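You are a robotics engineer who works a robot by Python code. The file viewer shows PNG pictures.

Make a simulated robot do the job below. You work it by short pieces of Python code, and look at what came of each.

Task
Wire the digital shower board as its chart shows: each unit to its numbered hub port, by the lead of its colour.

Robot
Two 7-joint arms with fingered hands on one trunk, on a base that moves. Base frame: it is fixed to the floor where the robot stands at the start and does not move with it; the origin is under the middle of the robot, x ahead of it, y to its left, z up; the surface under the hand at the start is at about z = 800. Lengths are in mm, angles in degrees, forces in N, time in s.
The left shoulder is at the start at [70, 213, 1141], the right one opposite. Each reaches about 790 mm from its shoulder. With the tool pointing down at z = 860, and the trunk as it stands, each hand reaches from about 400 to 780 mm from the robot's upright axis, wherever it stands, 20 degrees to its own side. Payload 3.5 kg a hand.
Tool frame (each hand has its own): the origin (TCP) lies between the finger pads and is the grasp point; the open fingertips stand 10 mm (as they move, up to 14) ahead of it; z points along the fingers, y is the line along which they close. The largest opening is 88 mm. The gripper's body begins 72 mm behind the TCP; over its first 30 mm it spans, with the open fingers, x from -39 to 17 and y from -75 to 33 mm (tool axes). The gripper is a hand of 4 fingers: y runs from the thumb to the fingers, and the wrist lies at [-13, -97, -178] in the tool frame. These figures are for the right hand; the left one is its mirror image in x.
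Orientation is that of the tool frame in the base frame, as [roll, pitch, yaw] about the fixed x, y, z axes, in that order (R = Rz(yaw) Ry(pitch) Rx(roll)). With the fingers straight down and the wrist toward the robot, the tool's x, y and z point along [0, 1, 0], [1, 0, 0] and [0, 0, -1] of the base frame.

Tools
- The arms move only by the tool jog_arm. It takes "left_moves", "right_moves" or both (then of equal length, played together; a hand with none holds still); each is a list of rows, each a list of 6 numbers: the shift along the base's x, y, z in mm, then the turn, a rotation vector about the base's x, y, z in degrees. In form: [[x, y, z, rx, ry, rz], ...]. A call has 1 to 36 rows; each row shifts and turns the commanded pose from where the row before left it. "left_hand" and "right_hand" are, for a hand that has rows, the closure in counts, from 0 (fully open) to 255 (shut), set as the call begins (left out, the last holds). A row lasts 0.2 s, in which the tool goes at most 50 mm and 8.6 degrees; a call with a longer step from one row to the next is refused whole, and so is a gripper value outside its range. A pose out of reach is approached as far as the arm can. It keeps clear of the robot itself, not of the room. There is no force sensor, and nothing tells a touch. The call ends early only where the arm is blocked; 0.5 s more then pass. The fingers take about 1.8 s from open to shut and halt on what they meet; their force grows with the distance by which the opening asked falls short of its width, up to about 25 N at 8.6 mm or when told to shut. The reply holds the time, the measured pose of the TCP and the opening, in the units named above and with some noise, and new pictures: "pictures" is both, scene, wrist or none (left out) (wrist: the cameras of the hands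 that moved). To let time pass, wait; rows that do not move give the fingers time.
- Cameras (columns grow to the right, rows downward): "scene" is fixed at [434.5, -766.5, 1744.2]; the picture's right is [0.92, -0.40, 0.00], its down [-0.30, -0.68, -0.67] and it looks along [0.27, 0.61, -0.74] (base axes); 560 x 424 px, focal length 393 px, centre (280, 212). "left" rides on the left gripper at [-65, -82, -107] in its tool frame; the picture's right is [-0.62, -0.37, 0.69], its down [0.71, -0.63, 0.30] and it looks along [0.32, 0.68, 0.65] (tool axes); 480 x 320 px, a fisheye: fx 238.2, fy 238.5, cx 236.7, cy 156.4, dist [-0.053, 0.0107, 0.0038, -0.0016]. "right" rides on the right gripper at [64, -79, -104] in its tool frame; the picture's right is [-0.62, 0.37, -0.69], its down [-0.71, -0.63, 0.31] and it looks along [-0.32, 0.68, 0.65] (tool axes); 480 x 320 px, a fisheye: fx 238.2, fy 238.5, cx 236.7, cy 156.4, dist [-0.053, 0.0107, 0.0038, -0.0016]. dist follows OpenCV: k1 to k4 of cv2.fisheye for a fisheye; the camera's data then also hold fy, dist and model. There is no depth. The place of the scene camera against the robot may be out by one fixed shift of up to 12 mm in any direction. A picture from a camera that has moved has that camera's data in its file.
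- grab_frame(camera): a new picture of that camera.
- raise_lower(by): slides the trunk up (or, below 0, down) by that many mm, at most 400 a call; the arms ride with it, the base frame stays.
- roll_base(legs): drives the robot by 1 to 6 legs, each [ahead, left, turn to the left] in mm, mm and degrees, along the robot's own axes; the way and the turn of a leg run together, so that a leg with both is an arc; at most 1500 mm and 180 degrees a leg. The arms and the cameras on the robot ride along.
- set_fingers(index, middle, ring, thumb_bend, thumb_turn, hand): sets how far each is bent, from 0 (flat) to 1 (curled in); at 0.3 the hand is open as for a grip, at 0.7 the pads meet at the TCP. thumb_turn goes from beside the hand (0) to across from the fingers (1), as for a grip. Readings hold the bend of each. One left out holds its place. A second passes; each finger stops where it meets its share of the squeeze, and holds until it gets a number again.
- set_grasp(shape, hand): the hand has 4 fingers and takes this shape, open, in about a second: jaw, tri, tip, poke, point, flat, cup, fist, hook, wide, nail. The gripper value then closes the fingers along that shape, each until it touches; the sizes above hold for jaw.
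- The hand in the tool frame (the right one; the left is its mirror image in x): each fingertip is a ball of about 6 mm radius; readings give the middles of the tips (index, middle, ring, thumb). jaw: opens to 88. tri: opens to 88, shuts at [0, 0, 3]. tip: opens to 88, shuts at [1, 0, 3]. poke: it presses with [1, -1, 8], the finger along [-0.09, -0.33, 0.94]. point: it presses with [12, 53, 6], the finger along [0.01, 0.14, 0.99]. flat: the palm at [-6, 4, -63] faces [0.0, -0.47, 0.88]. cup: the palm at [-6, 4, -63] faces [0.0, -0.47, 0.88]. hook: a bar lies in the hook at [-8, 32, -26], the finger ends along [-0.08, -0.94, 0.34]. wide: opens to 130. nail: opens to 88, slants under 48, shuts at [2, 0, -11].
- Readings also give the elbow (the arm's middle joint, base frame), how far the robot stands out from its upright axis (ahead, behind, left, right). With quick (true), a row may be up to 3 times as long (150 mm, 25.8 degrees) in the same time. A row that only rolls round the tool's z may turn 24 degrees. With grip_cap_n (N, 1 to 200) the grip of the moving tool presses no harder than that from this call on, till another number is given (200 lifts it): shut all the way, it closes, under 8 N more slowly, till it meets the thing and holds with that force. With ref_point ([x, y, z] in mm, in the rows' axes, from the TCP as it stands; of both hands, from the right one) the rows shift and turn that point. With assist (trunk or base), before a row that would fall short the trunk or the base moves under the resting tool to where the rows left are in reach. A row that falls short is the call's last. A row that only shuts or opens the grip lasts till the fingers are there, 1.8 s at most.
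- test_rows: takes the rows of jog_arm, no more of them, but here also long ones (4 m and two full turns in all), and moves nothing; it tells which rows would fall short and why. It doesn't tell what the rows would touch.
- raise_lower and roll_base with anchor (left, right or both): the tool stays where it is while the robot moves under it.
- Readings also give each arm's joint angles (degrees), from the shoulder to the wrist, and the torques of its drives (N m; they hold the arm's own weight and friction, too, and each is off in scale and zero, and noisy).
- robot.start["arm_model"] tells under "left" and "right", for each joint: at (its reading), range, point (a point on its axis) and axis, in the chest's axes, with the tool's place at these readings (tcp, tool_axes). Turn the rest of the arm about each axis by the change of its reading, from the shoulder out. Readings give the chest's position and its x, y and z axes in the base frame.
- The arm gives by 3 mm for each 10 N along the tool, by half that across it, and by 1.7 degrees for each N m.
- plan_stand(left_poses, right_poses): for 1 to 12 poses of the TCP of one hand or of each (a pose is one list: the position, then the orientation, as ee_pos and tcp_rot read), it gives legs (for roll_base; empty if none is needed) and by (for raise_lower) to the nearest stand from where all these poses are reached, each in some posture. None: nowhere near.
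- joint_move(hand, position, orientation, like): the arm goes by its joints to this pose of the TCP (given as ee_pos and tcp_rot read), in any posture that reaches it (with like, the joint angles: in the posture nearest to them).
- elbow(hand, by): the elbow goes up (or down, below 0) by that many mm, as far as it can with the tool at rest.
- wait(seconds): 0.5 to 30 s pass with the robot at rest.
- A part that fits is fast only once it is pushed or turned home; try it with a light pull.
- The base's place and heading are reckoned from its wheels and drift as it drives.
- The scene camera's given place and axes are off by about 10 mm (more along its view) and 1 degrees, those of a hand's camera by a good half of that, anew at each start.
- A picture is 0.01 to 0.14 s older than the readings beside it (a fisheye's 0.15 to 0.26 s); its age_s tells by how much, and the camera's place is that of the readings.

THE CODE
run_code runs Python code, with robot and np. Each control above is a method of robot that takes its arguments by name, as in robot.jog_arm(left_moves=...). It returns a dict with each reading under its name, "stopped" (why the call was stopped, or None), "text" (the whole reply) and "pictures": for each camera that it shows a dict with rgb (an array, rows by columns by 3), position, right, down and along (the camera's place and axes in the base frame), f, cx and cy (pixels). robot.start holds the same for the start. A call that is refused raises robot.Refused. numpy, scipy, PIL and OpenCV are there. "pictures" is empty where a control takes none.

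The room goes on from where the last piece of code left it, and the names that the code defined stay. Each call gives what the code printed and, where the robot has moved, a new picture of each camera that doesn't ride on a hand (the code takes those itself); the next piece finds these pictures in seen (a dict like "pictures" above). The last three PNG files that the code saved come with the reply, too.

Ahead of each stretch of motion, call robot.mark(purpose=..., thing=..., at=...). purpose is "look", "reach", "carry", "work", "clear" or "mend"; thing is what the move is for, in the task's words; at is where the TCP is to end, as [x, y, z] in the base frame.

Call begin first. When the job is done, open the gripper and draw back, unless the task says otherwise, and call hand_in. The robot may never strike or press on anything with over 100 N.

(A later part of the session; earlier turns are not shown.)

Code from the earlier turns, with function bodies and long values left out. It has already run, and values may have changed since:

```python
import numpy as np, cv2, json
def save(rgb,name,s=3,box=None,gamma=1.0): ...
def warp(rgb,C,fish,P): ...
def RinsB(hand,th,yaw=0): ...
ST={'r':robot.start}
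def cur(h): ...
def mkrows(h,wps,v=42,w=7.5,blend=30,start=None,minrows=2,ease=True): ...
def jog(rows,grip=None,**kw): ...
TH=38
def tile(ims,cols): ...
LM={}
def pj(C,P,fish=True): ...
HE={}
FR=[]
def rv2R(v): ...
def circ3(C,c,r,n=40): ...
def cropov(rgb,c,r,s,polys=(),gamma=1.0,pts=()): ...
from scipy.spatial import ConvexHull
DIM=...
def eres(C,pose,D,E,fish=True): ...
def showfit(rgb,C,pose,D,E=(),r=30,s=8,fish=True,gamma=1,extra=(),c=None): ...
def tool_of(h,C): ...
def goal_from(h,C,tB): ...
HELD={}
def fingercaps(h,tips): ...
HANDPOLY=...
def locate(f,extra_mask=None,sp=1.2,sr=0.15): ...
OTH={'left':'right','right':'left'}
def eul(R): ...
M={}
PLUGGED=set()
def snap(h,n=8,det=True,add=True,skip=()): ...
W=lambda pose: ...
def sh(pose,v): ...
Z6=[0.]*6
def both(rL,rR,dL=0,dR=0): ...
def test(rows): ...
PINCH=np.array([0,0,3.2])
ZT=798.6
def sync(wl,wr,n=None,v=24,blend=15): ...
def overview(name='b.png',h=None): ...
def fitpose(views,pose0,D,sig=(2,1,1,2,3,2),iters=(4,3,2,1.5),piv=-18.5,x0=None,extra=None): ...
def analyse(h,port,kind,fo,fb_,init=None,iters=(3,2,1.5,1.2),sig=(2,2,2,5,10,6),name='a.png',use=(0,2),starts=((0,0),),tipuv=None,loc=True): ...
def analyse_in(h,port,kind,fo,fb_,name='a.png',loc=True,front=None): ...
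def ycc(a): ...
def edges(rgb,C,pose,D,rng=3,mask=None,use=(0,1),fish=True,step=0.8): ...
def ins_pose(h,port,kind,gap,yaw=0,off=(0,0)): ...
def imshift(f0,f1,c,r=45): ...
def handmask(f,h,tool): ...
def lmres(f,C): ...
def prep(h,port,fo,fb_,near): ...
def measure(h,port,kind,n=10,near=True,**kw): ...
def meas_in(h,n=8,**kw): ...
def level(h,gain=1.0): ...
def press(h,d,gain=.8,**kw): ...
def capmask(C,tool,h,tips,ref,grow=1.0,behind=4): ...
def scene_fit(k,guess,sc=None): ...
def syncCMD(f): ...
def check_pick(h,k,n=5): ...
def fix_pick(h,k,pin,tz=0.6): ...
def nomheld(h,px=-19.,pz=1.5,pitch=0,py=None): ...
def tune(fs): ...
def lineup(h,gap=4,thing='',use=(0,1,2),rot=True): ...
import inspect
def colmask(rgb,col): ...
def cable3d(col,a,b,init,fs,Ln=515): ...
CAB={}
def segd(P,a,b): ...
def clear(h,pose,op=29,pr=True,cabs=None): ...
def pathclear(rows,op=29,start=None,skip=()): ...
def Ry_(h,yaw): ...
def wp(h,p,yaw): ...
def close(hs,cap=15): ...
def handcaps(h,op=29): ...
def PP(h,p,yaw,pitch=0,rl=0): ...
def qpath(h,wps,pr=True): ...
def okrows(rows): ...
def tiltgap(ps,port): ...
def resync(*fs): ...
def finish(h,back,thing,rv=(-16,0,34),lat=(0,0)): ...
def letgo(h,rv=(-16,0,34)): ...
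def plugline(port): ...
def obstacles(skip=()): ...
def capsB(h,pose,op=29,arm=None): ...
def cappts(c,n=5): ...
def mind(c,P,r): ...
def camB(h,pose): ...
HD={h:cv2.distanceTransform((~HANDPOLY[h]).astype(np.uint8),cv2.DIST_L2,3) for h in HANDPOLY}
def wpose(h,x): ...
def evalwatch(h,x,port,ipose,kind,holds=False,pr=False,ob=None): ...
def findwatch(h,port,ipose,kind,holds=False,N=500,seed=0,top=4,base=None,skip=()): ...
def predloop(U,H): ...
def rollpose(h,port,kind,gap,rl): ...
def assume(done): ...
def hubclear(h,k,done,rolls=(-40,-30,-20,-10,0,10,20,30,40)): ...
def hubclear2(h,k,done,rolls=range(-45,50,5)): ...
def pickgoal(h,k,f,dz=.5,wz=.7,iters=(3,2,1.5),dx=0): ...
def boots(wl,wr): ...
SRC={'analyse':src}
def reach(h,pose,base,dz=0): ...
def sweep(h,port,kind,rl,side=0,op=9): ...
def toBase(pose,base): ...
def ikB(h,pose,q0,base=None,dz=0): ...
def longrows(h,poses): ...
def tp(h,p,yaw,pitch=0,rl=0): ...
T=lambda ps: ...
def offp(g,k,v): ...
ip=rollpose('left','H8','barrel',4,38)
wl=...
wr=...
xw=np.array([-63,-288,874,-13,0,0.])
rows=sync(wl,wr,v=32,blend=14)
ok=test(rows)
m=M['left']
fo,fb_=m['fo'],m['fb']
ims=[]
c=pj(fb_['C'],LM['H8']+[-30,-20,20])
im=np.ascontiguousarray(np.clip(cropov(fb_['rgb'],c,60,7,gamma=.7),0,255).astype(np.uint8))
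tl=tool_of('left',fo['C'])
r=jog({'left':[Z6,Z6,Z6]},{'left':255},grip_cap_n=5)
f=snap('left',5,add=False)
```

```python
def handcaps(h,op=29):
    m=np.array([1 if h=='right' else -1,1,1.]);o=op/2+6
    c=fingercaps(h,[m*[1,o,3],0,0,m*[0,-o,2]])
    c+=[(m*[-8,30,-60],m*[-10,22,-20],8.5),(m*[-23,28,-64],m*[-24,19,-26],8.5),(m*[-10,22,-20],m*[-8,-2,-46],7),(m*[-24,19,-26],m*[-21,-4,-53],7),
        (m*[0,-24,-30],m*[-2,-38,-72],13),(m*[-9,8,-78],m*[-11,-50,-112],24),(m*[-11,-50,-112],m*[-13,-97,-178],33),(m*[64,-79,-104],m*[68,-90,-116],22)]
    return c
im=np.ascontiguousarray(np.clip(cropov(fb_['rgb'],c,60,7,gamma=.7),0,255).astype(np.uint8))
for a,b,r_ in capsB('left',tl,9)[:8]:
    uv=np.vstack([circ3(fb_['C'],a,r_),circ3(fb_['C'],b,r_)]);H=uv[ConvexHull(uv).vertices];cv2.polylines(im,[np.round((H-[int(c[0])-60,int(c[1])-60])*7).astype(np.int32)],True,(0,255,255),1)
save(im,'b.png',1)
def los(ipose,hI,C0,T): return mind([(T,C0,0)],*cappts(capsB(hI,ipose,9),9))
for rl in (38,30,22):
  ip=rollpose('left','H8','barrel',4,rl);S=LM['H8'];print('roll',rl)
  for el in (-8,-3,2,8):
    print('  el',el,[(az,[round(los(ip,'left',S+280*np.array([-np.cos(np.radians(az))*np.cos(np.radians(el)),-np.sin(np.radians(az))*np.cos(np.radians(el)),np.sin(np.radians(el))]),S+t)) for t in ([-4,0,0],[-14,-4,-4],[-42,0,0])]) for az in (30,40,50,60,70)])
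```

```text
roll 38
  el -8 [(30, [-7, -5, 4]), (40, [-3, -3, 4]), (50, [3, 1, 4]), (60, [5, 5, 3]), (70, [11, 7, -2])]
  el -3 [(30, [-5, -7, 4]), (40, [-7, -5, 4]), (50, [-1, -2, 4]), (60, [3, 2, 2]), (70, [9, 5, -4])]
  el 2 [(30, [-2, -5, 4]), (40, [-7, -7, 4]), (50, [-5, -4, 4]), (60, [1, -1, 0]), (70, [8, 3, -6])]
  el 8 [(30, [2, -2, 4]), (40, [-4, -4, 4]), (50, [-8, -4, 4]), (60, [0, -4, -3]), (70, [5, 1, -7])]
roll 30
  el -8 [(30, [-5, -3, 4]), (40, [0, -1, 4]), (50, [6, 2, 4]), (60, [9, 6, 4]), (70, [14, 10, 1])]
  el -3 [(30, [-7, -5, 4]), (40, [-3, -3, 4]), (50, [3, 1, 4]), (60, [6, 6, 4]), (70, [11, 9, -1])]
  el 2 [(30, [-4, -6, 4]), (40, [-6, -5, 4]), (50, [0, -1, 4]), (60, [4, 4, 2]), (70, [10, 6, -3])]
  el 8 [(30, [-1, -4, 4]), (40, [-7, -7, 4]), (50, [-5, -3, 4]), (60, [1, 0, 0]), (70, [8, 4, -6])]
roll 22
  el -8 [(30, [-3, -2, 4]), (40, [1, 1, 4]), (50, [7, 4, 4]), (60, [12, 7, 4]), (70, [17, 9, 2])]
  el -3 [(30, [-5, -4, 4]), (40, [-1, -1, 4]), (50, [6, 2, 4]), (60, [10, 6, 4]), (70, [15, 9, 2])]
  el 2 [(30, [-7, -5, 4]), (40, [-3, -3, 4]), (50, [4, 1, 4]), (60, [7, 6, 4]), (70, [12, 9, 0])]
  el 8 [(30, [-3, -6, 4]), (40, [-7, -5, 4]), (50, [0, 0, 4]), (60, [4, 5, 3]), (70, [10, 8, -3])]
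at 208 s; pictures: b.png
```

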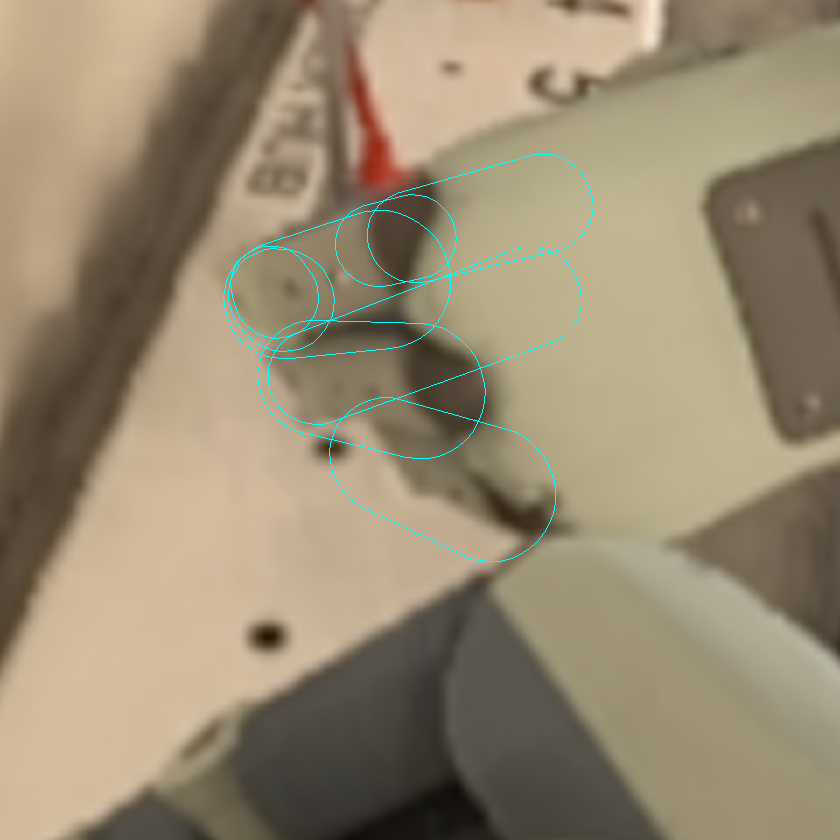

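```python
def handcaps(h,op=29):
    m=np.array([1 if h=='right' else -1,1,1.]);o=op/2+6
    c=fingercaps(h,[m*[1,o,3],0,0,m*[0,-o,2]])
    c+=[(m*[-8,30,-60],m*[-10,22,-22],8.2),(m*[-23,28,-64],m*[-23,19,-32],8.2),(m*[-10,22,-22],m*[-8,-2,-46],7),(m*[-23,19,-32],m*[-21,-4,-53],7),
        (m*[0,-24,-30],m*[-2,-38,-72],13),(m*[-9,8,-78],m*[-11,-50,-112],24),(m*[-11,-50,-112],m*[-13,-97,-178],33),(m*[64,-79,-104],m*[68,-90,-116],22)]
    return c
def boardd(P,r):
    def box(lo,hi): return np.linalg.norm(np.maximum(0,np.maximum(np.array(lo)-P,P-np.array(hi))),axis=1)
    return (np.minimum(np.minimum(box([0,-215,828],[60,215,912]),box([0,-445,955],[60,445,1095])),36-P[:,0])-r).min()
def evalwatch(h,x,port,ipose,kind,holds=False,pr=False,ob=None,cabmin=16):
    pose=wpose(h,x);c=capsB(h,pose,9 if holds else 29);P,r=ob or obstacles();ci=capsB(OTH[h],ipose,9);sg=1 if h=='left' else -1
    if holds: c=c+[(pose[0]+pose[1]@(HELD[h][0]+HELD[h][1]@[10,0,0]),pose[0]+pose[1]@(HELD[h][0]+HELD[h][1]@[-36,0,0]),8)]
    cp,cr=cappts(c);dc=mind(c,P,r);dh=mind(ci,cp,cr);db=boardd(cp,cr);dt=(cp[:,2]-cr).min()-ZT
    C=camB(h,pose);S=LM[port];v=C[0]-S;dist=np.linalg.norm(v);az=np.degrees(np.arctan2(sg*v[1],-v[0]));el=np.degrees(np.arcsin(v[2]/dist))
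    im=99
    for T in (S,S+[-50,0,0]):
        u=pj(C,T);e=min(u[0],479-u[0],u[1],319-u[1],245-np.hypot(u[0]-237,u[1]-157))
        if e>0: e=min(e,HD[h][int(u[1]),int(u[0])]+4)
        im=min(im,e)
    lo=min(mind([(T+(C[0]-T)*.06,C[0],0)],P,r) for T in (S+[-3,0,0],S+[-40,0,0]))
    cip=cappts(ci,8);los2=mind([(S+[-5,0,0],C[0],0)],*cip);los4=mind([(S+[-14,0,-3],C[0],0)],*cip)
    los3=min(mind([(T,T+(C[0]-T)*.85,0)],*cappts(c[:-1 if not holds else -2]+c[-1:]*holds)) for T in (S+[-3,0,0],S+[-40,0,0]))
    hinge=lambda v:max(v,0)
    cost=dist/40+hinge(cabmin-dc)*.4+hinge(30-dh)*.5+hinge(24-db)+hinge(20-dt)+hinge(34-az)*.3+hinge(az-60)*.2+hinge(22-im)*.3+hinge(6-lo)*.5+hinge(5-los2)*1.+hinge(2-los4)*.5+hinge(8-los3)*.3+hinge(el-22)*.1+((x[3]*sg-20)/35)**2+(x[4]/25)**2+(x[5]/22)**2
    if pr: print(np.round(x),'cost %.1f dist %.0f az %.0f el %.0f | cable %.0f hand %.0f board %.0f table %.0f | img %.0f los cable %.0f tip %.0f front %.0f own %.0f'%(cost,dist,az,el,dc,dh,db,dt,im,lo,los2,los4,los3))
    return cost
def findwatch(h,port,ipose,kind,holds=False,N=700,seed=0,top=4,base=None,skip=(),cabmin=16):
    from scipy.optimize import minimize
    rng=np.random.default_rng(seed);sg=1 if h=='left' else -1;ob=obstacles(skip);S=LM[port]
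    X=np.c_[-25-rng.exponential(45,N),S[1]+sg*rng.uniform(70,260,N),S[2]+rng.uniform(-40,90,N),sg*rng.uniform(-15,45,N),rng.normal(-5,14,N),rng.normal(0,12,N)]
    f=lambda x:evalwatch(h,x,port,ipose,kind,holds,ob=ob,cabmin=cabmin)
    cs=np.array([f(x) for x in X]);out=[]
    for i in np.argsort(cs)[:top]:
        s=minimize(f,X[i],method='Nelder-Mead',options=dict(maxfev=350,initial_simplex=X[i]+np.vstack([np.zeros(6),np.diag([15,15,15,8,8,8])])));out.append((s.fun,s.x))
    out.sort(key=lambda o:o[0])
    for c,x in out:
        evalwatch(h,x,port,ipose,kind,holds,True,ob,cabmin);q,e,mg=ikB(h,wpose(h,x),[110,5,15,90,-10,10,-90],base);print('     ik',q.round(),round(e,1))
    return [x for c,x in out]
for rl in (38,32):
    print(rl);XW=findwatch('right','H8',rollpose('left','H8','barrel',4,rl),'barrel',True,N=1200,top=5,cabmin=10)
```

```text
38
[ -80. -300.  886.  -44.    0.    2.] cost 8.6 dist 281 az 31 el 12 | cable 38 hand 30 board 67 table 74 | img 23 los cable 46 tip 5 front 2 own 49
     ik [107.   7.  21. 102.   4.  44. -73.] 0.1
[ -74. -295.  905.  -44.   -3.    8.] cost 8.7 dist 278 az 30 el 13 | cable 50 hand 30 board 60 table 92 | img 22 los cable 45 tip 5 front 2 own 53
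     ik [107.   9.  20. 104.  -4.  52. -80.] 0.0
[ -91. -292.  890.  -38.   -1.    1.] cost 8.7 dist 294 az 30 el 13 | cable 43 hand 30 board 76 table 79 | img 46 los cable 46 tip 5 front 2 own 40
     ik [109.   7.  19. 105.  -2.  44. -80.] 0.0
[ -89. -301.  865.  -47.    8.   -1.] cost 8.8 dist 279 az 30 el 13 | cable 26 hand 32 board 71 table 51 | img 22 los cable 45 tip 5 front 2 own 47
     ik [106.   7.  21.  99.   6.  35. -67.] 0.0
[-103. -281.  880.  -33.    4.   -1.] cost 8.9 dist 304 az 30 el 13 | cable 41 hand 30 board 90 table 69 | img 43 los cable 46 tip 5 front 2 own 23
     ik [109.   7.  17. 104.  -7.  36. -85.] 0.1
32
[ -62. -286.  909.  -46.    1.   12.] cost 8.9 dist 263 az 29 el 15 | cable 64 hand 30 board 47 table 98 | img 23 los cable 45 tip 5 front 2 own 55
     ik [107.  11.  22. 102.  -4.  50. -76.] 0.0
[ -81. -301.  903.  -43.   -6.   -5.] cost 9.0 dist 282 az 29 el 15 | cable 49 hand 30 board 63 table 89 | img 22 los cable 45 tip 5 front 2 own 48
     ik [111.   1.  23. 103.  20.  43. -65.] 0.0
[ -86. -303.  869.  -46.    3.  -12.] cost 9.1 dist 271 az 29 el 15 | cable 35 hand 30 board 66 table 58 | img 22 los cable 45 tip 5 front 2 own 43
     ik [108.  -1.  22.  95.  21.  26. -61.] 0.0
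[-108. -270.  950.  -29.  -12.    8.] cost 9.9 dist 323 az 29 el 16 | cable 83 hand 30 board 74 table 135 | img 75 los cable 46 tip 5 front 2 own 50
     ik [ 113.    9.   11.  116.  -35.   55. -113.] 0.0
[-101. -308.  925.  -42.  -12.   -4.] cost 10.0 dist 307 az 29 el 15 | cable 43 hand 48 board 76 table 110 | img 23 los cable 46 tip 5 front 2 own 50
     ik [112.   2.  26. 111.  28.  53. -63.] 0.0
at 208 s; pictures: none, as the robot has not moved
```

```python
src=inspect.getsource(evalwatch).replace("hinge(34-az)*.3","hinge({'barrel':48,'usb':36,'jack':35}[kind]-np.degrees(np.arccos(-v[0]/dist)))*.5+hinge(30-az)*.3")
SRC['evalwatch']=src;exec(src)
from scipy.optimize import minimize
ob=obstacles()
for rl in (38,32):
  ip=rollpose('left','H8','barrel',4,rl);print(rl)
  for x0 in ([-30,-275,850,-10,-20,0],[-35,-290,840,-10,-10,-15],[-30,-300,835,-15,0,-10],[-60,-330,850,-10,-20,0],[-25,-270,835,-15,0,0],[-70,-400,850,-20,-20,0]):
    x0=np.array(x0,float);s=minimize(lambda x:evalwatch('right',x,'H8',ip,'barrel',True,ob=ob,cabmin=8),x0,method='Nelder-Mead',options=dict(maxfev=500,initial_simplex=x0+np.vstack([np.zeros(6),np.diag([10,10,10,6,6,6])])))
    evalwatch('right',s.x,'H8',ip,'barrel',True,True,ob,8);print('     ',ikB('right',wpose('right',s.x),ST['r']['right_joint angles'])[:2],camB('right',wpose('right',s.x))[0].round())
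```

```text
38
[ -29. -296.  887.  -12.  -38.    0.] cost 14.3 dist 282 az 51 el -5 | cable 8 hand 30 board 32 table 28 | img 56 los cable 6 tip 2 front -1 own 30
      (array([  81.13,   19.93,   22.3 ,   79.21,  -56.44,   34.08, -161.55]), np.float64(0.05526246819168836)) [-176. -354.  845.]
[ -24. -297.  843.  -11.  -25.   -9.] cost 14.5 dist 279 az 50 el -6 | cable 8 hand 32 board 24 table 23 | img 22 los cable 9 tip 1 front -2 own 13
      (array([  85.56,   16.52,   24.54,   79.47,  -30.44,   33.9 , -143.08]), np.float64(0.20389157591843113)) [-180. -346.  844.]
[ -24. -295.  840.  -12.  -25.   -8.] cost 14.4 dist 277 az 49 el -6 | cable 8 hand 32 board 24 table 20 | img 22 los cable 10 tip 1 front -2 own 12
      (array([  84.95,   16.21,   24.92,   78.8 ,  -29.92,   33.99, -142.11]), np.float64(0.20149745962738583)) [-180. -343.  841.]
[ -54. -326.  863.  -11.  -28.    3.] cost 19.8 dist 326 az 51 el -5 | cable -6 hand 71 board 55 table 22 | img 44 los cable 6 tip 2 front -2 own 24
      (array([  82.05,   27.28,   22.73,   82.3 ,  -52.53,   23.01, -155.14]), np.float64(0.0047238834701971875)) [-203. -389.  841.]
[ -37. -292.  876.   -5.  -37.   -7.] cost 14.6 dist 292 az 51 el -5 | cable 8 hand 30 board 39 table 27 | img 31 los cable 6 tip 2 front -1 own 17
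      (array([  82.64,   19.27,   20.55,   80.87,  -53.12,   32.9 , -163.31]), np.float64(0.03534993088331764)) [-182. -361.  844.]
[ -25. -414.  836.  -14.  -15.    5.] cost 10.3 dist 380 az 62 el -4 | cable 34 hand 154 board 24 table 20 | img 22 los cable 13 tip 5 front 4 own 44
      (array([  80.04,   32.77,   26.21,   64.78,  -41.43,    2.6 , -133.26]), np.float64(0.044074335255314415)) [-179. -469.  842.]
32
[ -24. -292.  870.   -6.  -27.   -4.] cost 12.1 dist 285 az 53 el -2 | cable 4 hand 35 board 24 table 40 | img 32 los cable 6 tip 4 front 0 own 17
      (array([  86.66,   20.88,   23.93,   79.92,  -39.98,   23.45, -149.22]), np.float64(0.012795075622979721)) [-171. -363.  860.]
[ -23. -294.  844.  -13.  -26.   -7.] cost 11.6 dist 277 az 49 el -6 | cable 8 hand 37 board 24 table 20 | img 22 los cable 9 tip 3 front -1 own 13
      (array([  84.47,   16.69,   24.86,   78.84,  -32.64,   34.22, -143.64]), np.float64(0.2801654860753776)) [-180. -343.  840.]
[ -28. -280.  841.  -12.  -20.    1.] cost 12.6 dist 273 az 48 el -6 | cable 6 hand 30 board 27 table 20 | img 22 los cable 12 tip 2 front -1 own 10
      (array([  83.  ,   19.04,   27.35,   76.93,  -35.09,   24.76, -139.69]), np.float64(0.07352135413143983)) [-181. -336.  841.]
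[ -60. -326.  855.   -7.  -24.    1.] cost 17.7 dist 336 az 52 el -4 | cable -6 hand 80 board 60 table 26 | img 28 los cable 6 tip 3 front -0 own 15
      (array([  84.49,   28.03,   22.08,   83.31,  -47.25,   18.1 , -152.2 ]), np.float64(0.050764153015248205)) [-207. -398.  846.]
[ -55. -275.  881.   -0.  -35.    3.] cost 12.3 dist 297 az 51 el -5 | cable 8 hand 37 board 57 table 25 | img 35 los cable 6 tip 4 front -0 own 23
      (array([  80.31,   23.77,   23.18,   79.18,  -58.28,   16.25, -162.56]), np.float64(0.08545462678793556)) [-186. -365.  842.]
[ -57. -405.  835.  -14.  -11.    3.] cost 11.0 dist 387 az 57 el -3 | cable 11 hand 154 board 56 table 20 | img 41 los cable 4 tip 5 front 2 own 35
      (array([  86.22,   34.72,   22.67,   77.44,  -37.54,    7.23, -136.1 ]), np.float64(0.2139776925904194)) [-210. -459.  854.]
at 208 s; pictures: none, as the robot has not moved
```

```python
fo=snap('left',12,skip=('H8',),add=False)
def inhand2(h,f,kind,starts,show=True,px=-19):
    tp_=(f['tips'][0]+f['tips'][3])/2;mk=capmask(HE[h],(np.zeros(3),np.eye(3)),h,f['tips'],PINCH,grow=.8)[0];out=[]
    for st in starts:
        R=RinsB(h,TH,0).T@rv2R(st);p0=(tp_-R@[px,0.3,1.0],R)
        ps,Es,x,sd=fitpose([(f['rgb'],HE[h],mk,(0,2))],p0,DIM[kind],sig=(2,.7,1.2,6,6,6),iters=(3,2,1.5,1.2))
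        s=np.exp(-.5*(eres(HE[h],ps,DIM[kind],Es[0])/.45)**2).sum();out.append((s,ps,Es))
        print(st,s.round(),'pinch',ps[1].T@(tp_-ps[0]),'rot',eul(RinsB(h,TH,0)@ps[1]))
    out.sort(key=lambda o:-o[0])
    if show: save(tile([showfit(f['rgb'],HE[h],o[1],DIM[kind],o[2][0],r=30,s=8,gamma=.6) for o in out[:3]],3),'a.png',1)
    return out[0][1]
ps=inhand2('left',fo,'barrel',[(8,-8,-6),(10,-10,-10),(5,-5,-5),(12,-12,-3),(8,-3,-12)])
HELD['left']=ps
```

```text
(8, -8, -6) 59.0 pinch [-19.65   0.39   1.27] rot [  7.6  -12.33  -5.02]
(10, -10, -10) 60.0 pinch [-19.79   0.48   1.38] rot [  7.51 -12.36  -5.3 ]
(5, -5, -5) 59.0 pinch [-19.71   0.42   1.31] rot [  6.93 -12.16  -5.08]
(12, -12, -3) 58.0 pinch [-19.53   0.31   1.19] rot [  7.96 -12.4   -4.93]
(8, -3, -12) 58.0 pinch [-19.73   0.44   1.33] rot [  6.94 -12.09  -5.21]
at 208 s; pictures: a.png
```

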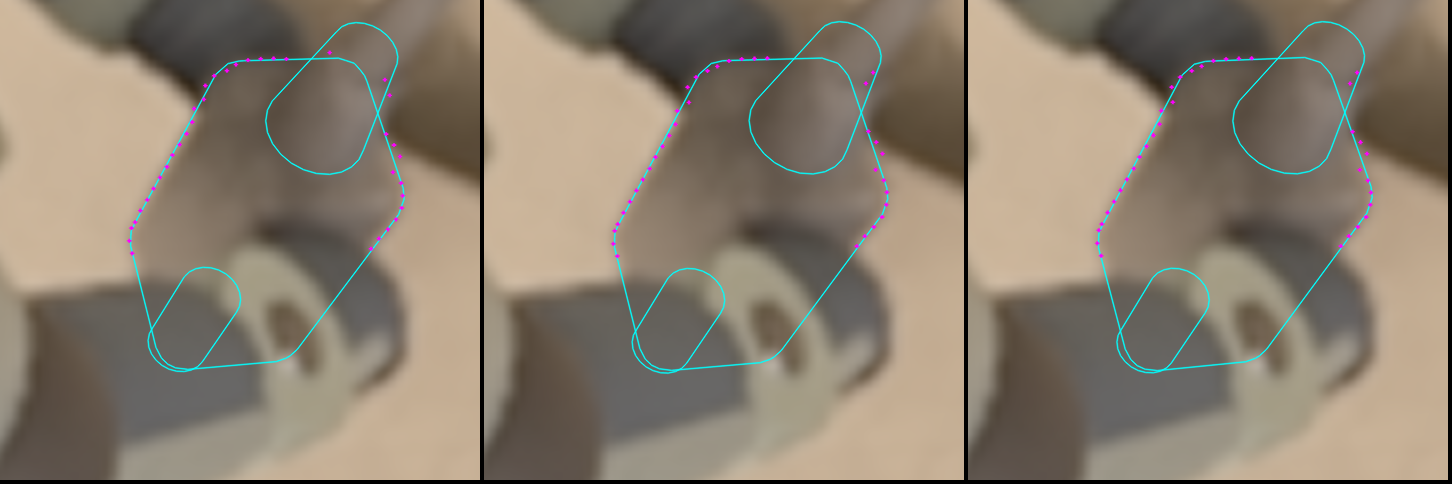

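```python
def insp(h,port,kind,gap,rl=0,pt=0,yw=0):
    """tool pose with the held plug's tip gap before the socket; hand rolled by rl, plug left pitched/yawed by pt, yw"""
    p,R=ins_pose(h,port,kind,gap);c=LM[port]+[-gap,0,0];A=rv2R([rl,0,0])@rv2R([0,pt,yw]);return c+A@(p-c),A@R
S=LM['H8'];Pc=np.vstack(list(CAB.values()));Pp=np.vstack([plugline(p) for p in PLUGGED])
for pt in (0,-6):
  for rl in (15,22,30,38):
    ip=insp('left','H8','barrel',4,rl,pt);fin=insp('left','H8','barrel',-12,rl,pt)
    print('pt',pt,'roll',rl,'sweep',[round(mind(capsB('left',sh(fin,[-d,0,0]),12),Pc,2.5)) for d in (0,10,20,30,50,80)],'plugs',round(mind(capsB('left',fin,24),Pp,7.5)),'ik',reach('left',fin,None)[2].round() if reach('left',fin,None) else None)
    for el in (-3,3,9):
        print('     el',el,[(az,[round(los(ip,'left',S+280*np.array([-np.cos(np.radians(az))*np.cos(np.radians(el)),-np.sin(np.radians(az))*np.cos(np.radians(el)),np.sin(np.radians(el))]),S+t)) for t in ([-5,0,0],[-14,-4,-4])]) for az in (45,50,55,60)])
```

```text
pt 0 roll 15 sweep [-15, -14, -12, -10, -1, 6] plugs -4 ik 18.0
     el -3 [(45, [4, 2]), (50, [7, 4]), (55, [9, 6]), (60, [12, 7])]
     el 3 [(45, [3, 1]), (50, [6, 3]), (55, [9, 5]), (60, [12, 7])]
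     el 9 [(45, [1, 0]), (50, [5, 2]), (55, [7, 4]), (60, [9, 7])]
pt 0 roll 22 sweep [-6, 0, 1, 2, 9, 13] plugs 6 ik 13.0
     el -3 [(45, [3, 1]), (50, [6, 3]), (55, [9, 5]), (60, [12, 7])]
     el 3 [(45, [1, 0]), (50, [5, 2]), (55, [7, 4]), (60, [9, 6])]
     el 9 [(45, [-2, -1]), (50, [1, 1]), (55, [3, 4]), (60, [5, 6])]
pt 0 roll 30 sweep [0, 6, 13, 17, 21, 22] plugs 18 ik 7.0
     el -3 [(45, [2, 0]), (50, [5, 2]), (55, [7, 4]), (60, [8, 7])]
     el 3 [(45, [-2, -2]), (50, [1, 1]), (55, [2, 4]), (60, [4, 5])]
     el 9 [(45, [-3, -5]), (50, [-4, -2]), (55, [-2, 1]), (60, [1, 2])]
pt 0 roll 38 sweep [8, 14, 20, 27, 27, 24] plugs 20 ik 3.0
     el -3 [(45, [-2, -1]), (50, [1, 1]), (55, [2, 4]), (60, [4, 4])]
     el 3 [(45, [-4, -5]), (50, [-4, -2]), (55, [-2, 0]), (60, [1, 1])]
     el 9 [(45, [-6, -7]), (50, [-8, -3]), (55, [-4, -4]), (60, [0, -3])]
pt -6 roll 15 sweep [-19, -17, -15, -12, -2, 5] plugs 5 ik 18.0
     el -3 [(45, [4, 2]), (50, [7, 4]), (55, [10, 6]), (60, [13, 8])]
     el 3 [(45, [3, 1]), (50, [7, 3]), (55, [9, 5]), (60, [12, 7])]
     el 9 [(45, [1, 0]), (50, [3, 3]), (55, [6, 5]), (60, [9, 7])]
pt -6 roll 22 sweep [-9, -4, -3, -1, 7, 12] plugs 12 ik 13.0
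     el -3 [(45, [3, 1]), (50, [7, 3]), (55, [10, 5]), (60, [12, 7])]
     el 3 [(45, [1, 0]), (50, [4, 3]), (55, [6, 5]), (60, [8, 7])]
     el 9 [(45, [-2, -2]), (50, [0, 2]), (55, [2, 3]), (60, [6, 5])]
pt -6 roll 30 sweep [-7, 0, 8, 13, 18, 20] plugs 15 ik 8.0
     el -3 [(45, [1, 0]), (50, [4, 3]), (55, [5, 5]), (60, [8, 7])]
     el 3 [(45, [-2, -2]), (50, [-1, 1]), (55, [2, 3]), (60, [5, 4])]
     el 9 [(45, [-7, -3]), (50, [-4, -2]), (55, [0, -1]), (60, [4, 1])]
pt -6 roll 38 sweep [0, 7, 14, 21, 25, 21] plugs 17 ik 3.0
     el -3 [(45, [-1, -2]), (50, [-1, 1]), (55, [2, 2]), (60, [5, 3])]
     el 3 [(45, [-6, -3]), (50, [-4, -2]), (55, [-1, -2]), (60, [3, 0])]
     el 9 [(45, [-6, -4]), (50, [-5, -6]), (55, [-1, -5]), (60, [3, -2])]
at 208 s; pictures: none, as the robot has not moved
```

```python
ip=insp('left','H8','barrel',4,24,-2);best=[]
for x0 in ([-35,-285,865,-8,-12,0],[-30,-280,850,-10,-5,-8],[-40,-275,870,0,-15,0],[-28,-290,860,-10,-15,5]):
    x0=np.array(x0,float);s=minimize(lambda x:evalwatch('right',x,'H8',ip,'barrel',True,ob=ob,cabmin=8),x0,method='Nelder-Mead',options=dict(maxfev=600,initial_simplex=x0+np.vstack([np.zeros(6),np.diag([10,10,10,6,6,6])])))
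    evalwatch('right',s.x,'H8',ip,'barrel',True,True,ob,8);print('     ',ikB('right',wpose('right',s.x),ST['r']['right_joint angles'])[:2],camB('right',wpose('right',s.x))[0].round());best.append((s.fun,s.x));clear('right',wpose('right',s.x),9)
```

```text
[ -35. -289.  854.   -8.  -12.   -1.] cost 8.5 dist 287 az 50 el 1 | cable 8 hand 48 board 34 table 40 | img 22 los cable 23 tip 5 front 0 own 11
      (array([  90.49,   21.63,   26.81,   81.61,  -26.5 ,   15.51, -134.19]), np.float64(0.27231148945603895)) [-184. -355.  877.]
right [ -35. -289.  854.] {'red': (8, 11, [-123.0, -372.0, 927.0])}
[ -37. -286.  858.   -7.  -12.   -0.] cost 8.5 dist 288 az 50 el 2 | cable 8 hand 47 board 35 table 43 | img 22 los cable 23 tip 5 front 0 own 12
      (array([  90.52,   22.18,   26.77,   81.5 ,  -27.98,   13.58, -134.83]), np.float64(0.003660885959147356)) [-183. -357.  879.]
right [ -37. -286.  858.] {'red': (8, 11, [-123.0, -372.0, 927.0])}
[ -33. -291.  846.  -11.  -12.   -2.] cost 8.5 dist 283 az 49 el -0 | cable 8 hand 48 board 32 table 31 | img 23 los cable 23 tip 5 front -0 own 11
      (array([  89.5 ,   20.4 ,   27.33,   80.8 ,  -24.38,   18.61, -132.58]), np.float64(0.15734831991256307)) [-184. -350.  870.]
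right [ -33. -291.  846.] {'red': (8, 12, [-135.0, -336.0, 869.0])}
[ -39. -281.  865.   -5.  -14.    1.] cost 8.6 dist 288 az 50 el 2 | cable 8 hand 43 board 37 table 50 | img 22 los cable 23 tip 5 front 0 own 13
      (array([  90.36,   22.6 ,   26.29,   82.31,  -31.35,   13.59, -138.19]), np.float64(0.01618067317125824)) [-183. -357.  879.]
right [ -39. -281.  865.] {'red': (8, 12, [-134.0, -346.0, 883.0])}
at 208 s; pictures: none, as the robot has not moved
```

```python
locate(fo);fb_=snap('right',6,add=False);locate(fb_)
xw=np.array([-38,-286,859,-8,-12,0.])
gl=goal_from('left',fo['C'],insp('left','H8','barrel',12,24,-2));gr=goal_from('right',fb_['C'],wpose('right',xw))
rows=both(mkrows('left',[gl],v=14,w=4),mkrows('right',[gr],v=14,w=4));ok=test(rows);pathclear(rows,op=9)
if ok:
    robot.mark(purpose='carry',thing='grey lead to hub port 8',at=[float(v) for v in gl[0]])
    r=jog(rows);print(r['left_fingertips'][::3],r['right_fingertips'][::3])
    ps=measure('left','H8','barrel',near=False,starts=[(0,0),(4,0),(-4,0),(0,4),(0,-4)],use=(0,1,2),sig=(2,2,2,4,5,4))
    overview(h='left')
```

```text
6 rows: ['every row is in reach']
  left cables {'red': (0, (29, 3, [-38.0, -90.0, 871.0])), 'yellow': (5, (7, 11, [-85.0, -102.0, 972.0]))} max n -30 min z 859
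  right cables {'red': (4, (8, 12, [-135.0, -341.0, 876.0]))} max n -26 min z 849
t 210.1 left err [-0.34  4.7  -2.16  0.03  0.02 -0.  ] open 12.7 q [103.5, -2.8, 32.1, 78.2, 21.6, 3.6, -96.0] chest z 1238.7
t 210.1 right err [ 2.47  0.27  2.04  0.49 -0.25  0.07] open 8.3 q [90.9, 22.0, 26.3, 82.2, -28.8, 14.9, -134.7] chest z 1238.7
[[-0.9, 10.8, 2.6], [3.1, -13.3, 2.1]] [[1.0, 11.7, 4.3], [0.5, -10.9, 2.1]]
  start 0 0 score 82.0 [-15.26   1.12   0.89] [29.29 -1.37 -1.18]
  start 4 0 score 81.4 [-15.25   1.07   0.76] [29.45 -1.18 -1.33]
  start -4 0 score 81.7 [-15.27   0.98   0.63] [29.16 -1.01 -1.59]
  start 0 4 score 81.7 [-15.27   1.13   0.95] [29.18 -1.44 -1.17]
  start 0 -4 score 81.0 [-15.18   0.95   0.57] [28.98 -1.01 -1.58]
cams [-2.22 -0.91  1.42  0.03 -0.04 -0.16] 1 84 [-0.97 -1.4  -1.1  -0.23 -0.35 -0.18] 5 23
change [ 0.08 -0.25 -0.26 -2.3   0.47 -0.93] score 82.0 | TIP [-15.26   1.12   0.89] front [-24.76   1.36   0.72] rot [29.29 -1.37 -1.18] pinch [-20.35  -0.77   0.51]
at 210 s; pictures: scene, a.png, b.png
```

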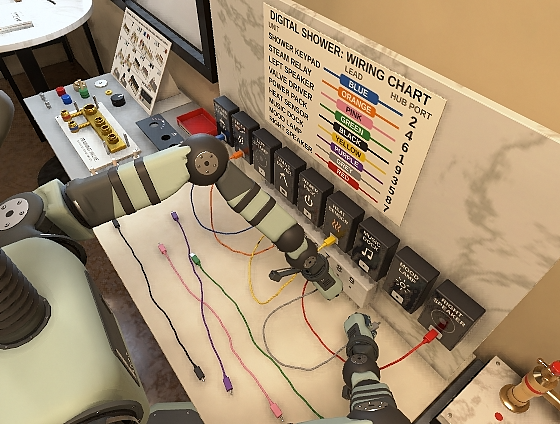

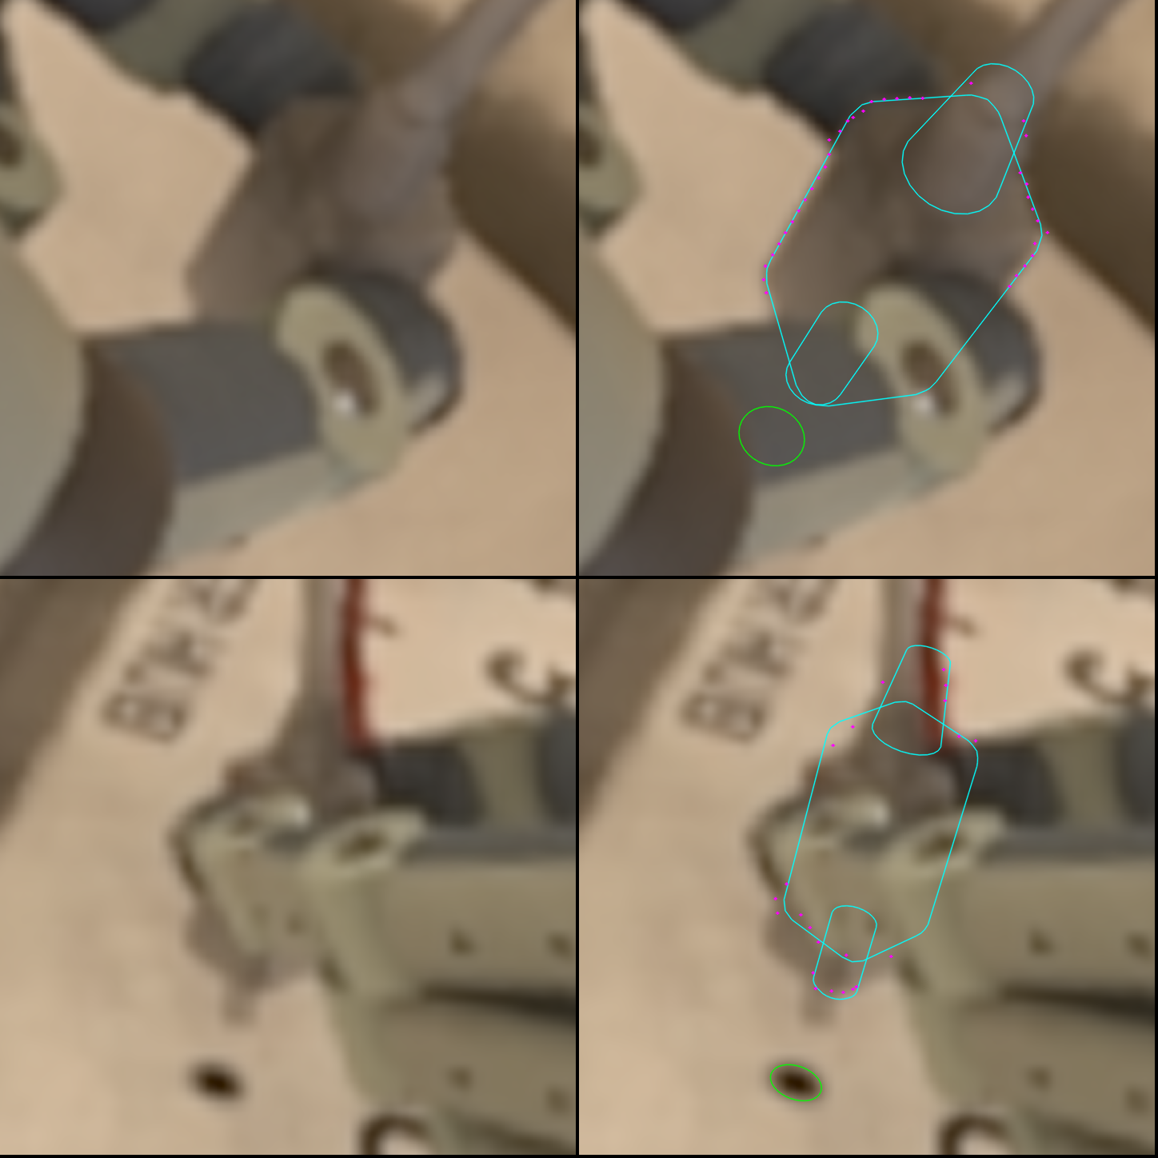

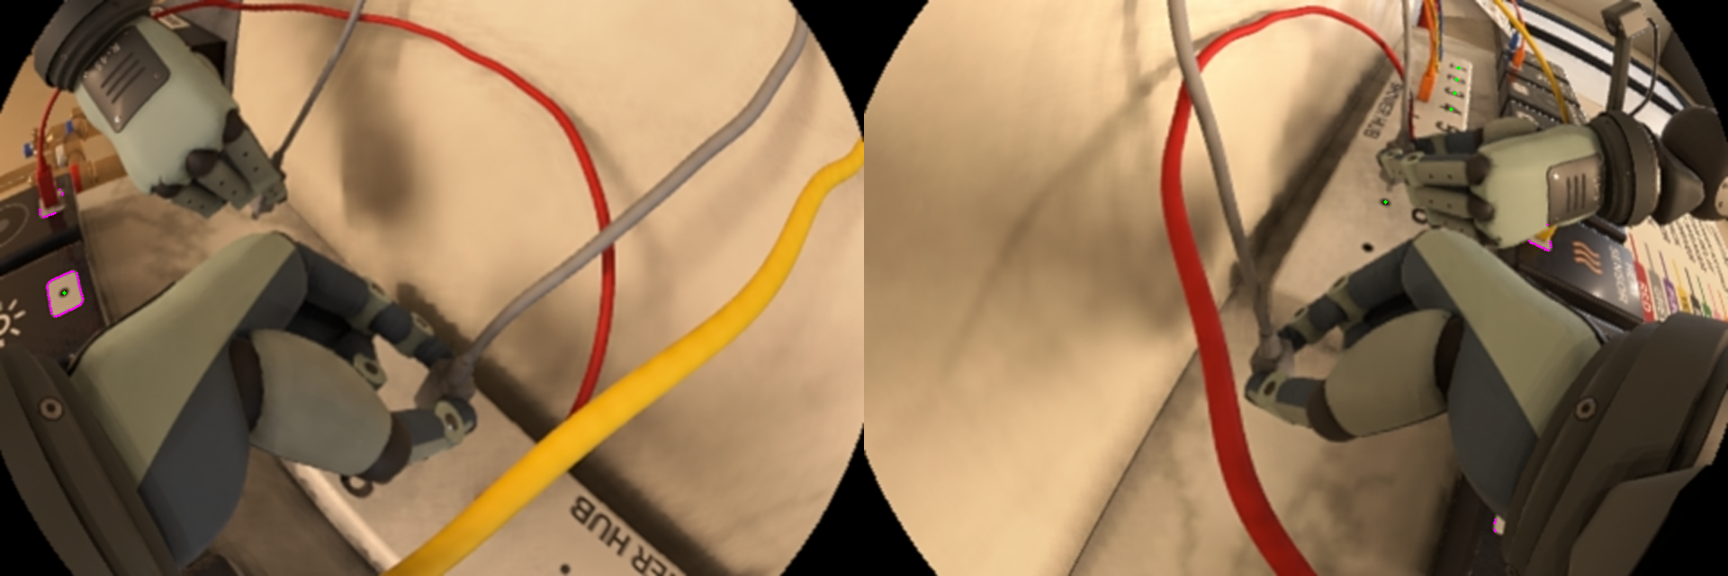

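```python
OS=3.;OL=(215,-215);OZ=(908,832)
Lg,Zg=np.meshgrid(OL[0]-(np.arange(int((OL[0]-OL[1])*OS))+.5)/OS,OZ[0]-(np.arange(int((OZ[0]-OZ[1])*OS))+.5)/OS);PG=np.stack([0*Lg,Lg,Zg],-1)
def ortho(f,C=None):
    C=C or f['C'];g=warp(f['rgb'],C,True,PG).mean(-1).astype(np.float32)
    uv=pj(C,PG.reshape(-1,3)).reshape(Lg.shape+(2,));x=np.clip(uv[...,0],0,479).astype(int);y=np.clip(uv[...,1],0,319).astype(int)
    ok=(uv[...,0]>2)&(uv[...,0]<478)&(uv[...,1]>2)&(uv[...,1]<318)&(np.hypot(uv[...,0]-237,uv[...,1]-157)<242)&~HANDPOLY[f['h']][y,x]
    res=np.minimum(np.linalg.norm(np.gradient(uv,axis=0),axis=-1),np.linalg.norm(np.gradient(uv,axis=1),axis=-1))*OS
    bg=cv2.GaussianBlur(cv2.morphologyEx(g,cv2.MORPH_CLOSE,np.ones((19,19),np.uint8)),(0,0),3)
    return np.clip(g/(bg+1),0,1.05),ok,res,bg
good=[f for f in FR if 'rgb' in f and sum(k[0] in 'HD' for k in f['obs'])>=5]
O=[]
for f in good:
    if 'FE' not in f: 
        f.setdefault('st',0);locate(f)
    g,ok,res,bg=ortho(f);O.append(np.where(ok&(res>.85)&(bg>110),g,np.nan))
import warnings;warnings.simplefilter('ignore')
TM=np.nanmedian(O,0);cnt=np.isfinite(O).sum(0);print(len(good),cnt.max())
TM=np.where(np.isfinite(TM),TM,1).astype(np.float32)
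save(np.vstack([TM*240,np.minimum(cnt*20,255)])[...,None].repeat(3,2),'a.png',1.2)
```

```text
36 8
at 210 s; pictures: a.png
```

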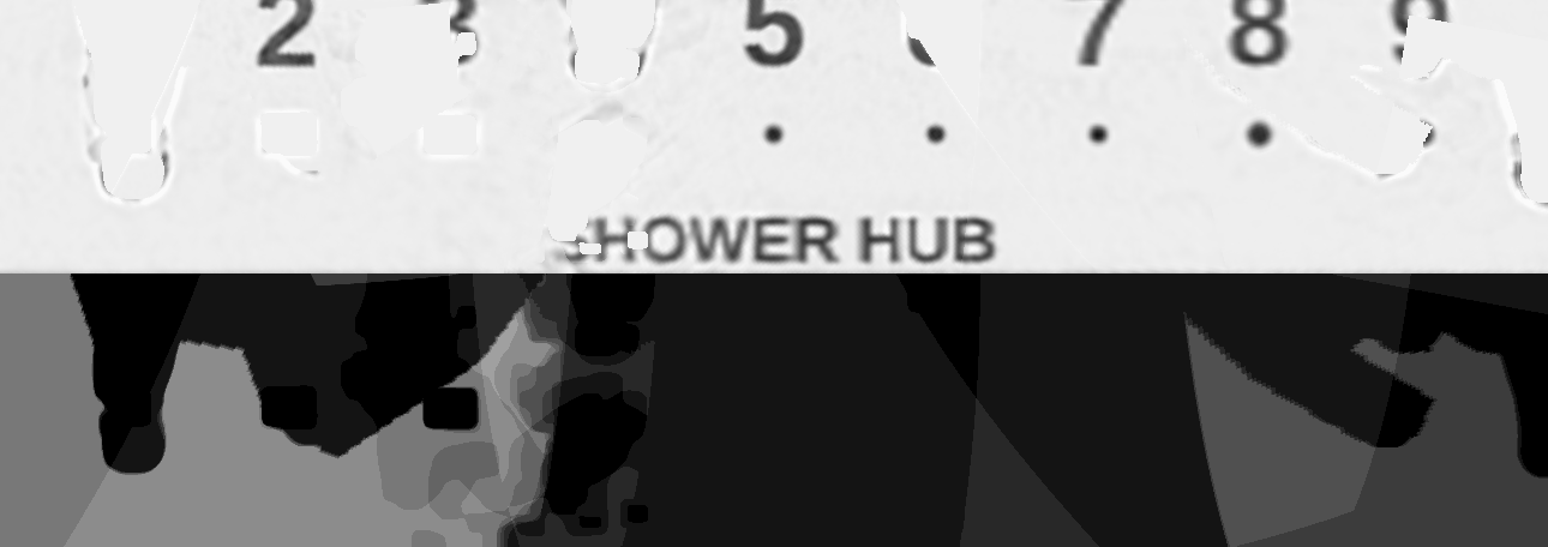

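```python
OZ=(922,826)
Lg,Zg=np.meshgrid(OL[0]-(np.arange(int((OL[0]-OL[1])*OS))+.5)/OS,OZ[0]-(np.arange(int((OZ[0]-OZ[1])*OS))+.5)/OS);PG=np.stack([0*Lg,Lg,Zg],-1)
O=[]
for f in good:
    g,ok,res,bg=ortho(f);O.append(np.where(ok&(res>.55)&(bg>85),g,np.nan))
TM=np.nanmedian(O,0);cnt=np.isfinite(O).sum(0);TM=np.where(np.isfinite(TM),TM,1).astype(np.float32)
PT={}
for i,l in enumerate((50,34,19,3,-13,-32,-49)): PT['T%d'%i]=(l,841.5,9,8)
for i in range(1,10):
    l=LM['H%d'%i][1];PT['E%d'%i]=(l,902,11,12);PT['F%d'%i]=(l,895,11,6.5)
    if i in(5,6,8,9): PT['G%d'%i]=(l,870.7,6,6)
LX={k:np.array([0,v[0],v[1]]) for k,v in PT.items()}
def texobs(f,srch=6,extra=None,pr=True):
    g,ok,res,bg=ortho(f);out={};info=[]
    if extra is not None:
        uv=pj(f['C'],PG.reshape(-1,3)).reshape(Lg.shape+(2,));ok&=~extra[np.clip(uv[...,1],0,319).astype(int),np.clip(uv[...,0],0,479).astype(int)]
    for k,(l,z,a,b) in PT.items():
        if k[0]=='G' and 'H'+k[1] in PLUGGED: continue
        if k[0]=='F' and 'E'+k[1] in out: continue
        x=int(round((OL[0]-l)*OS));y=int(round((OZ[0]-z)*OS));A=int(a*OS);B=int(b*OS);s=int(srch*OS)
        if res[y,x]<.38 or ok[y-B:y+B,x-A:x+A].mean()<.97: continue
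        t=TM[y-B:y+B,x-A:x+A]
        gy,gx=np.gradient(pj(f['C'],PG[y-1:y+2,x-1:x+2].reshape(-1,3)).reshape(3,3,2),axis=(0,1));rz=np.linalg.norm(gy[1,1])*OS;rl=np.linalg.norm(gx[1,1])*OS
        sx=max(.3,np.sqrt(max((.75/rl)**2-1.0,0))*OS);sy=max(.3,np.sqrt(max((.75/rz)**2-1.0,0))*OS);t=cv2.GaussianBlur(TM,(0,0),sigmaX=sx,sigmaY=sy)[y-B:y+B,x-A:x+A]
        w=np.pad(g,s,mode='edge')[y-B:y+B+2*s,x-A:x+A+2*s];c=cv2.matchTemplate(w,t,cv2.TM_CCOEFF_NORMED);j,i=np.unravel_index(c.argmax(),c.shape)
        if c.max()<.9 or not(0<i<2*s and 0<j<2*s): continue
        sub=lambda a,b,c:.5*(a-c)/(a-2*b+c)
        dl=-(i-s+sub(*c[j,i-1:i+2]))/OS;dz=-(j-s+sub(*c[j-1:j+2,i]))/OS
        out[k]=pj(f['C'],LX[k]+[0,dl,dz]);info.append((k,round(float(c.max()),2),round(float(dl),1),round(float(dz),1)))
    if pr: print(f['h'],info)
    f['tex']=out;return out
def lmres(f,C):
    ks=list(f['obs']);tx=f.get('tex',{})
    if not ks and not tx: return np.zeros(0)
    sg=np.array([0.05 if k==f.get('pin') else (0.3 if k[0]=='D' else 0.15) for k in ks]+[.3]*len(tx))
    return ((pj(C,np.array([LM[k] for k in ks]+[LX[k] for k in tx]))-np.array([f['obs'][k] for k in ks]+list(tx.values())))/sg[:,None]).ravel()
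m=M['left'];fo,fb_=m['fo'],m['fb']
texobs(fo);texobs(fb_)
save(np.vstack([TM*240,ortho(fo)[0]*240,ortho(fb_)[0]*240])[...,None].repeat(3,2),'a.png',1.2)
```

```text
left [('T6', 0.95, 2.0, -2.0)]
right [('G8', 0.99, -0.1, 0.0)]
at 210 s; pictures: a.png
```

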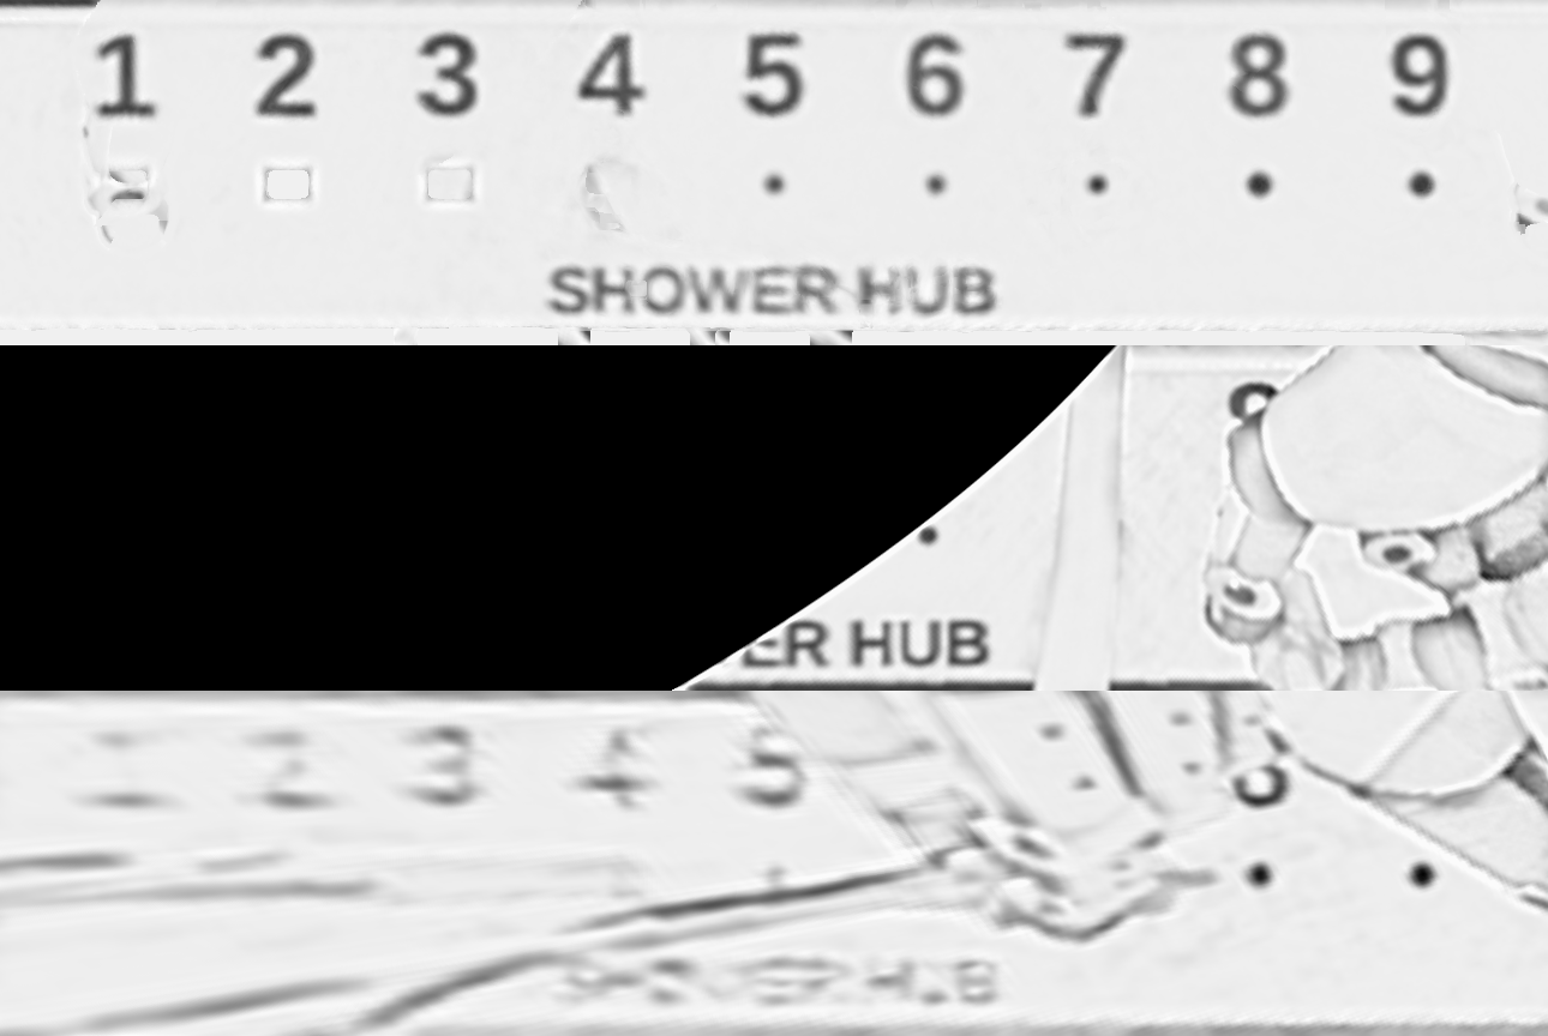

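```python
src=inspect.getsource(texobs).replace('c.max()<.9','c.max()<.86');SRC['texobs']=src;exec(src)
_snap0=snap
def snap(h,n=8,det=True,add=True,skip=()):
    f=_snap0(h,n,det,add,skip)
    if det:
        texobs(f,7,pr=False)
        for k in list(f['tex']):
            if k[0]=='G' and ('H'+k[1] in skip or 'H'+k[1] in f['obs']): del f['tex'][k]
            elif k[0] in 'EF' and 'D'+k[1] in f['obs']: del f['tex'][k]
    return f
texobs(fo)
ps=analyse('left','H8','barrel',fo,fb_,starts=[(0,0),(3,0),(-3,0),(0,3),(0,-3)],use=(0,1,2),sig=(2,2,2,4,5,4))
print(lmres(fo,fo['C']),list(fo['obs']),list(fo['tex']))
```

```text
left [('T5', 0.9, 2.2, -2.2), ('T6', 0.95, 2.0, -2.0)]
  start 0 0 score 112.8 [-11.14  -0.74   0.23] [28.49 -2.81 -1.38]
  start 3 0 score 112.8 [-11.14  -0.75   0.23] [28.57 -2.82 -1.4 ]
  start -3 0 score 112.8 [-11.14  -0.74   0.23] [28.49 -2.81 -1.38]
  start 0 3 score 112.8 [-11.14  -0.74   0.23] [28.49 -2.81 -1.38]
  start 0 -3 score 112.8 [-11.13  -0.74   0.23] [28.49 -2.81 -1.38]
cams [-0.35 -1.9   1.75  0.08 -0.06 -0.42] 1 87 [-0.97 -1.4  -1.11 -0.23 -0.35 -0.18] 5 23
change [ 2.27 -1.29 -1.22 -0.83 -1.29  0.4 ] score 113.0 | TIP [-11.13  -0.74   0.23] front [-20.62  -0.41  -0.16] rot [28.49 -2.81 -1.38] pinch [-22.57   0.53   1.82]
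[ 0.8   1.18 -0.1   0.27 -0.15 -0.2 ] ['U8'] ['T5', 'T6']
at 210 s; pictures: a.png
```

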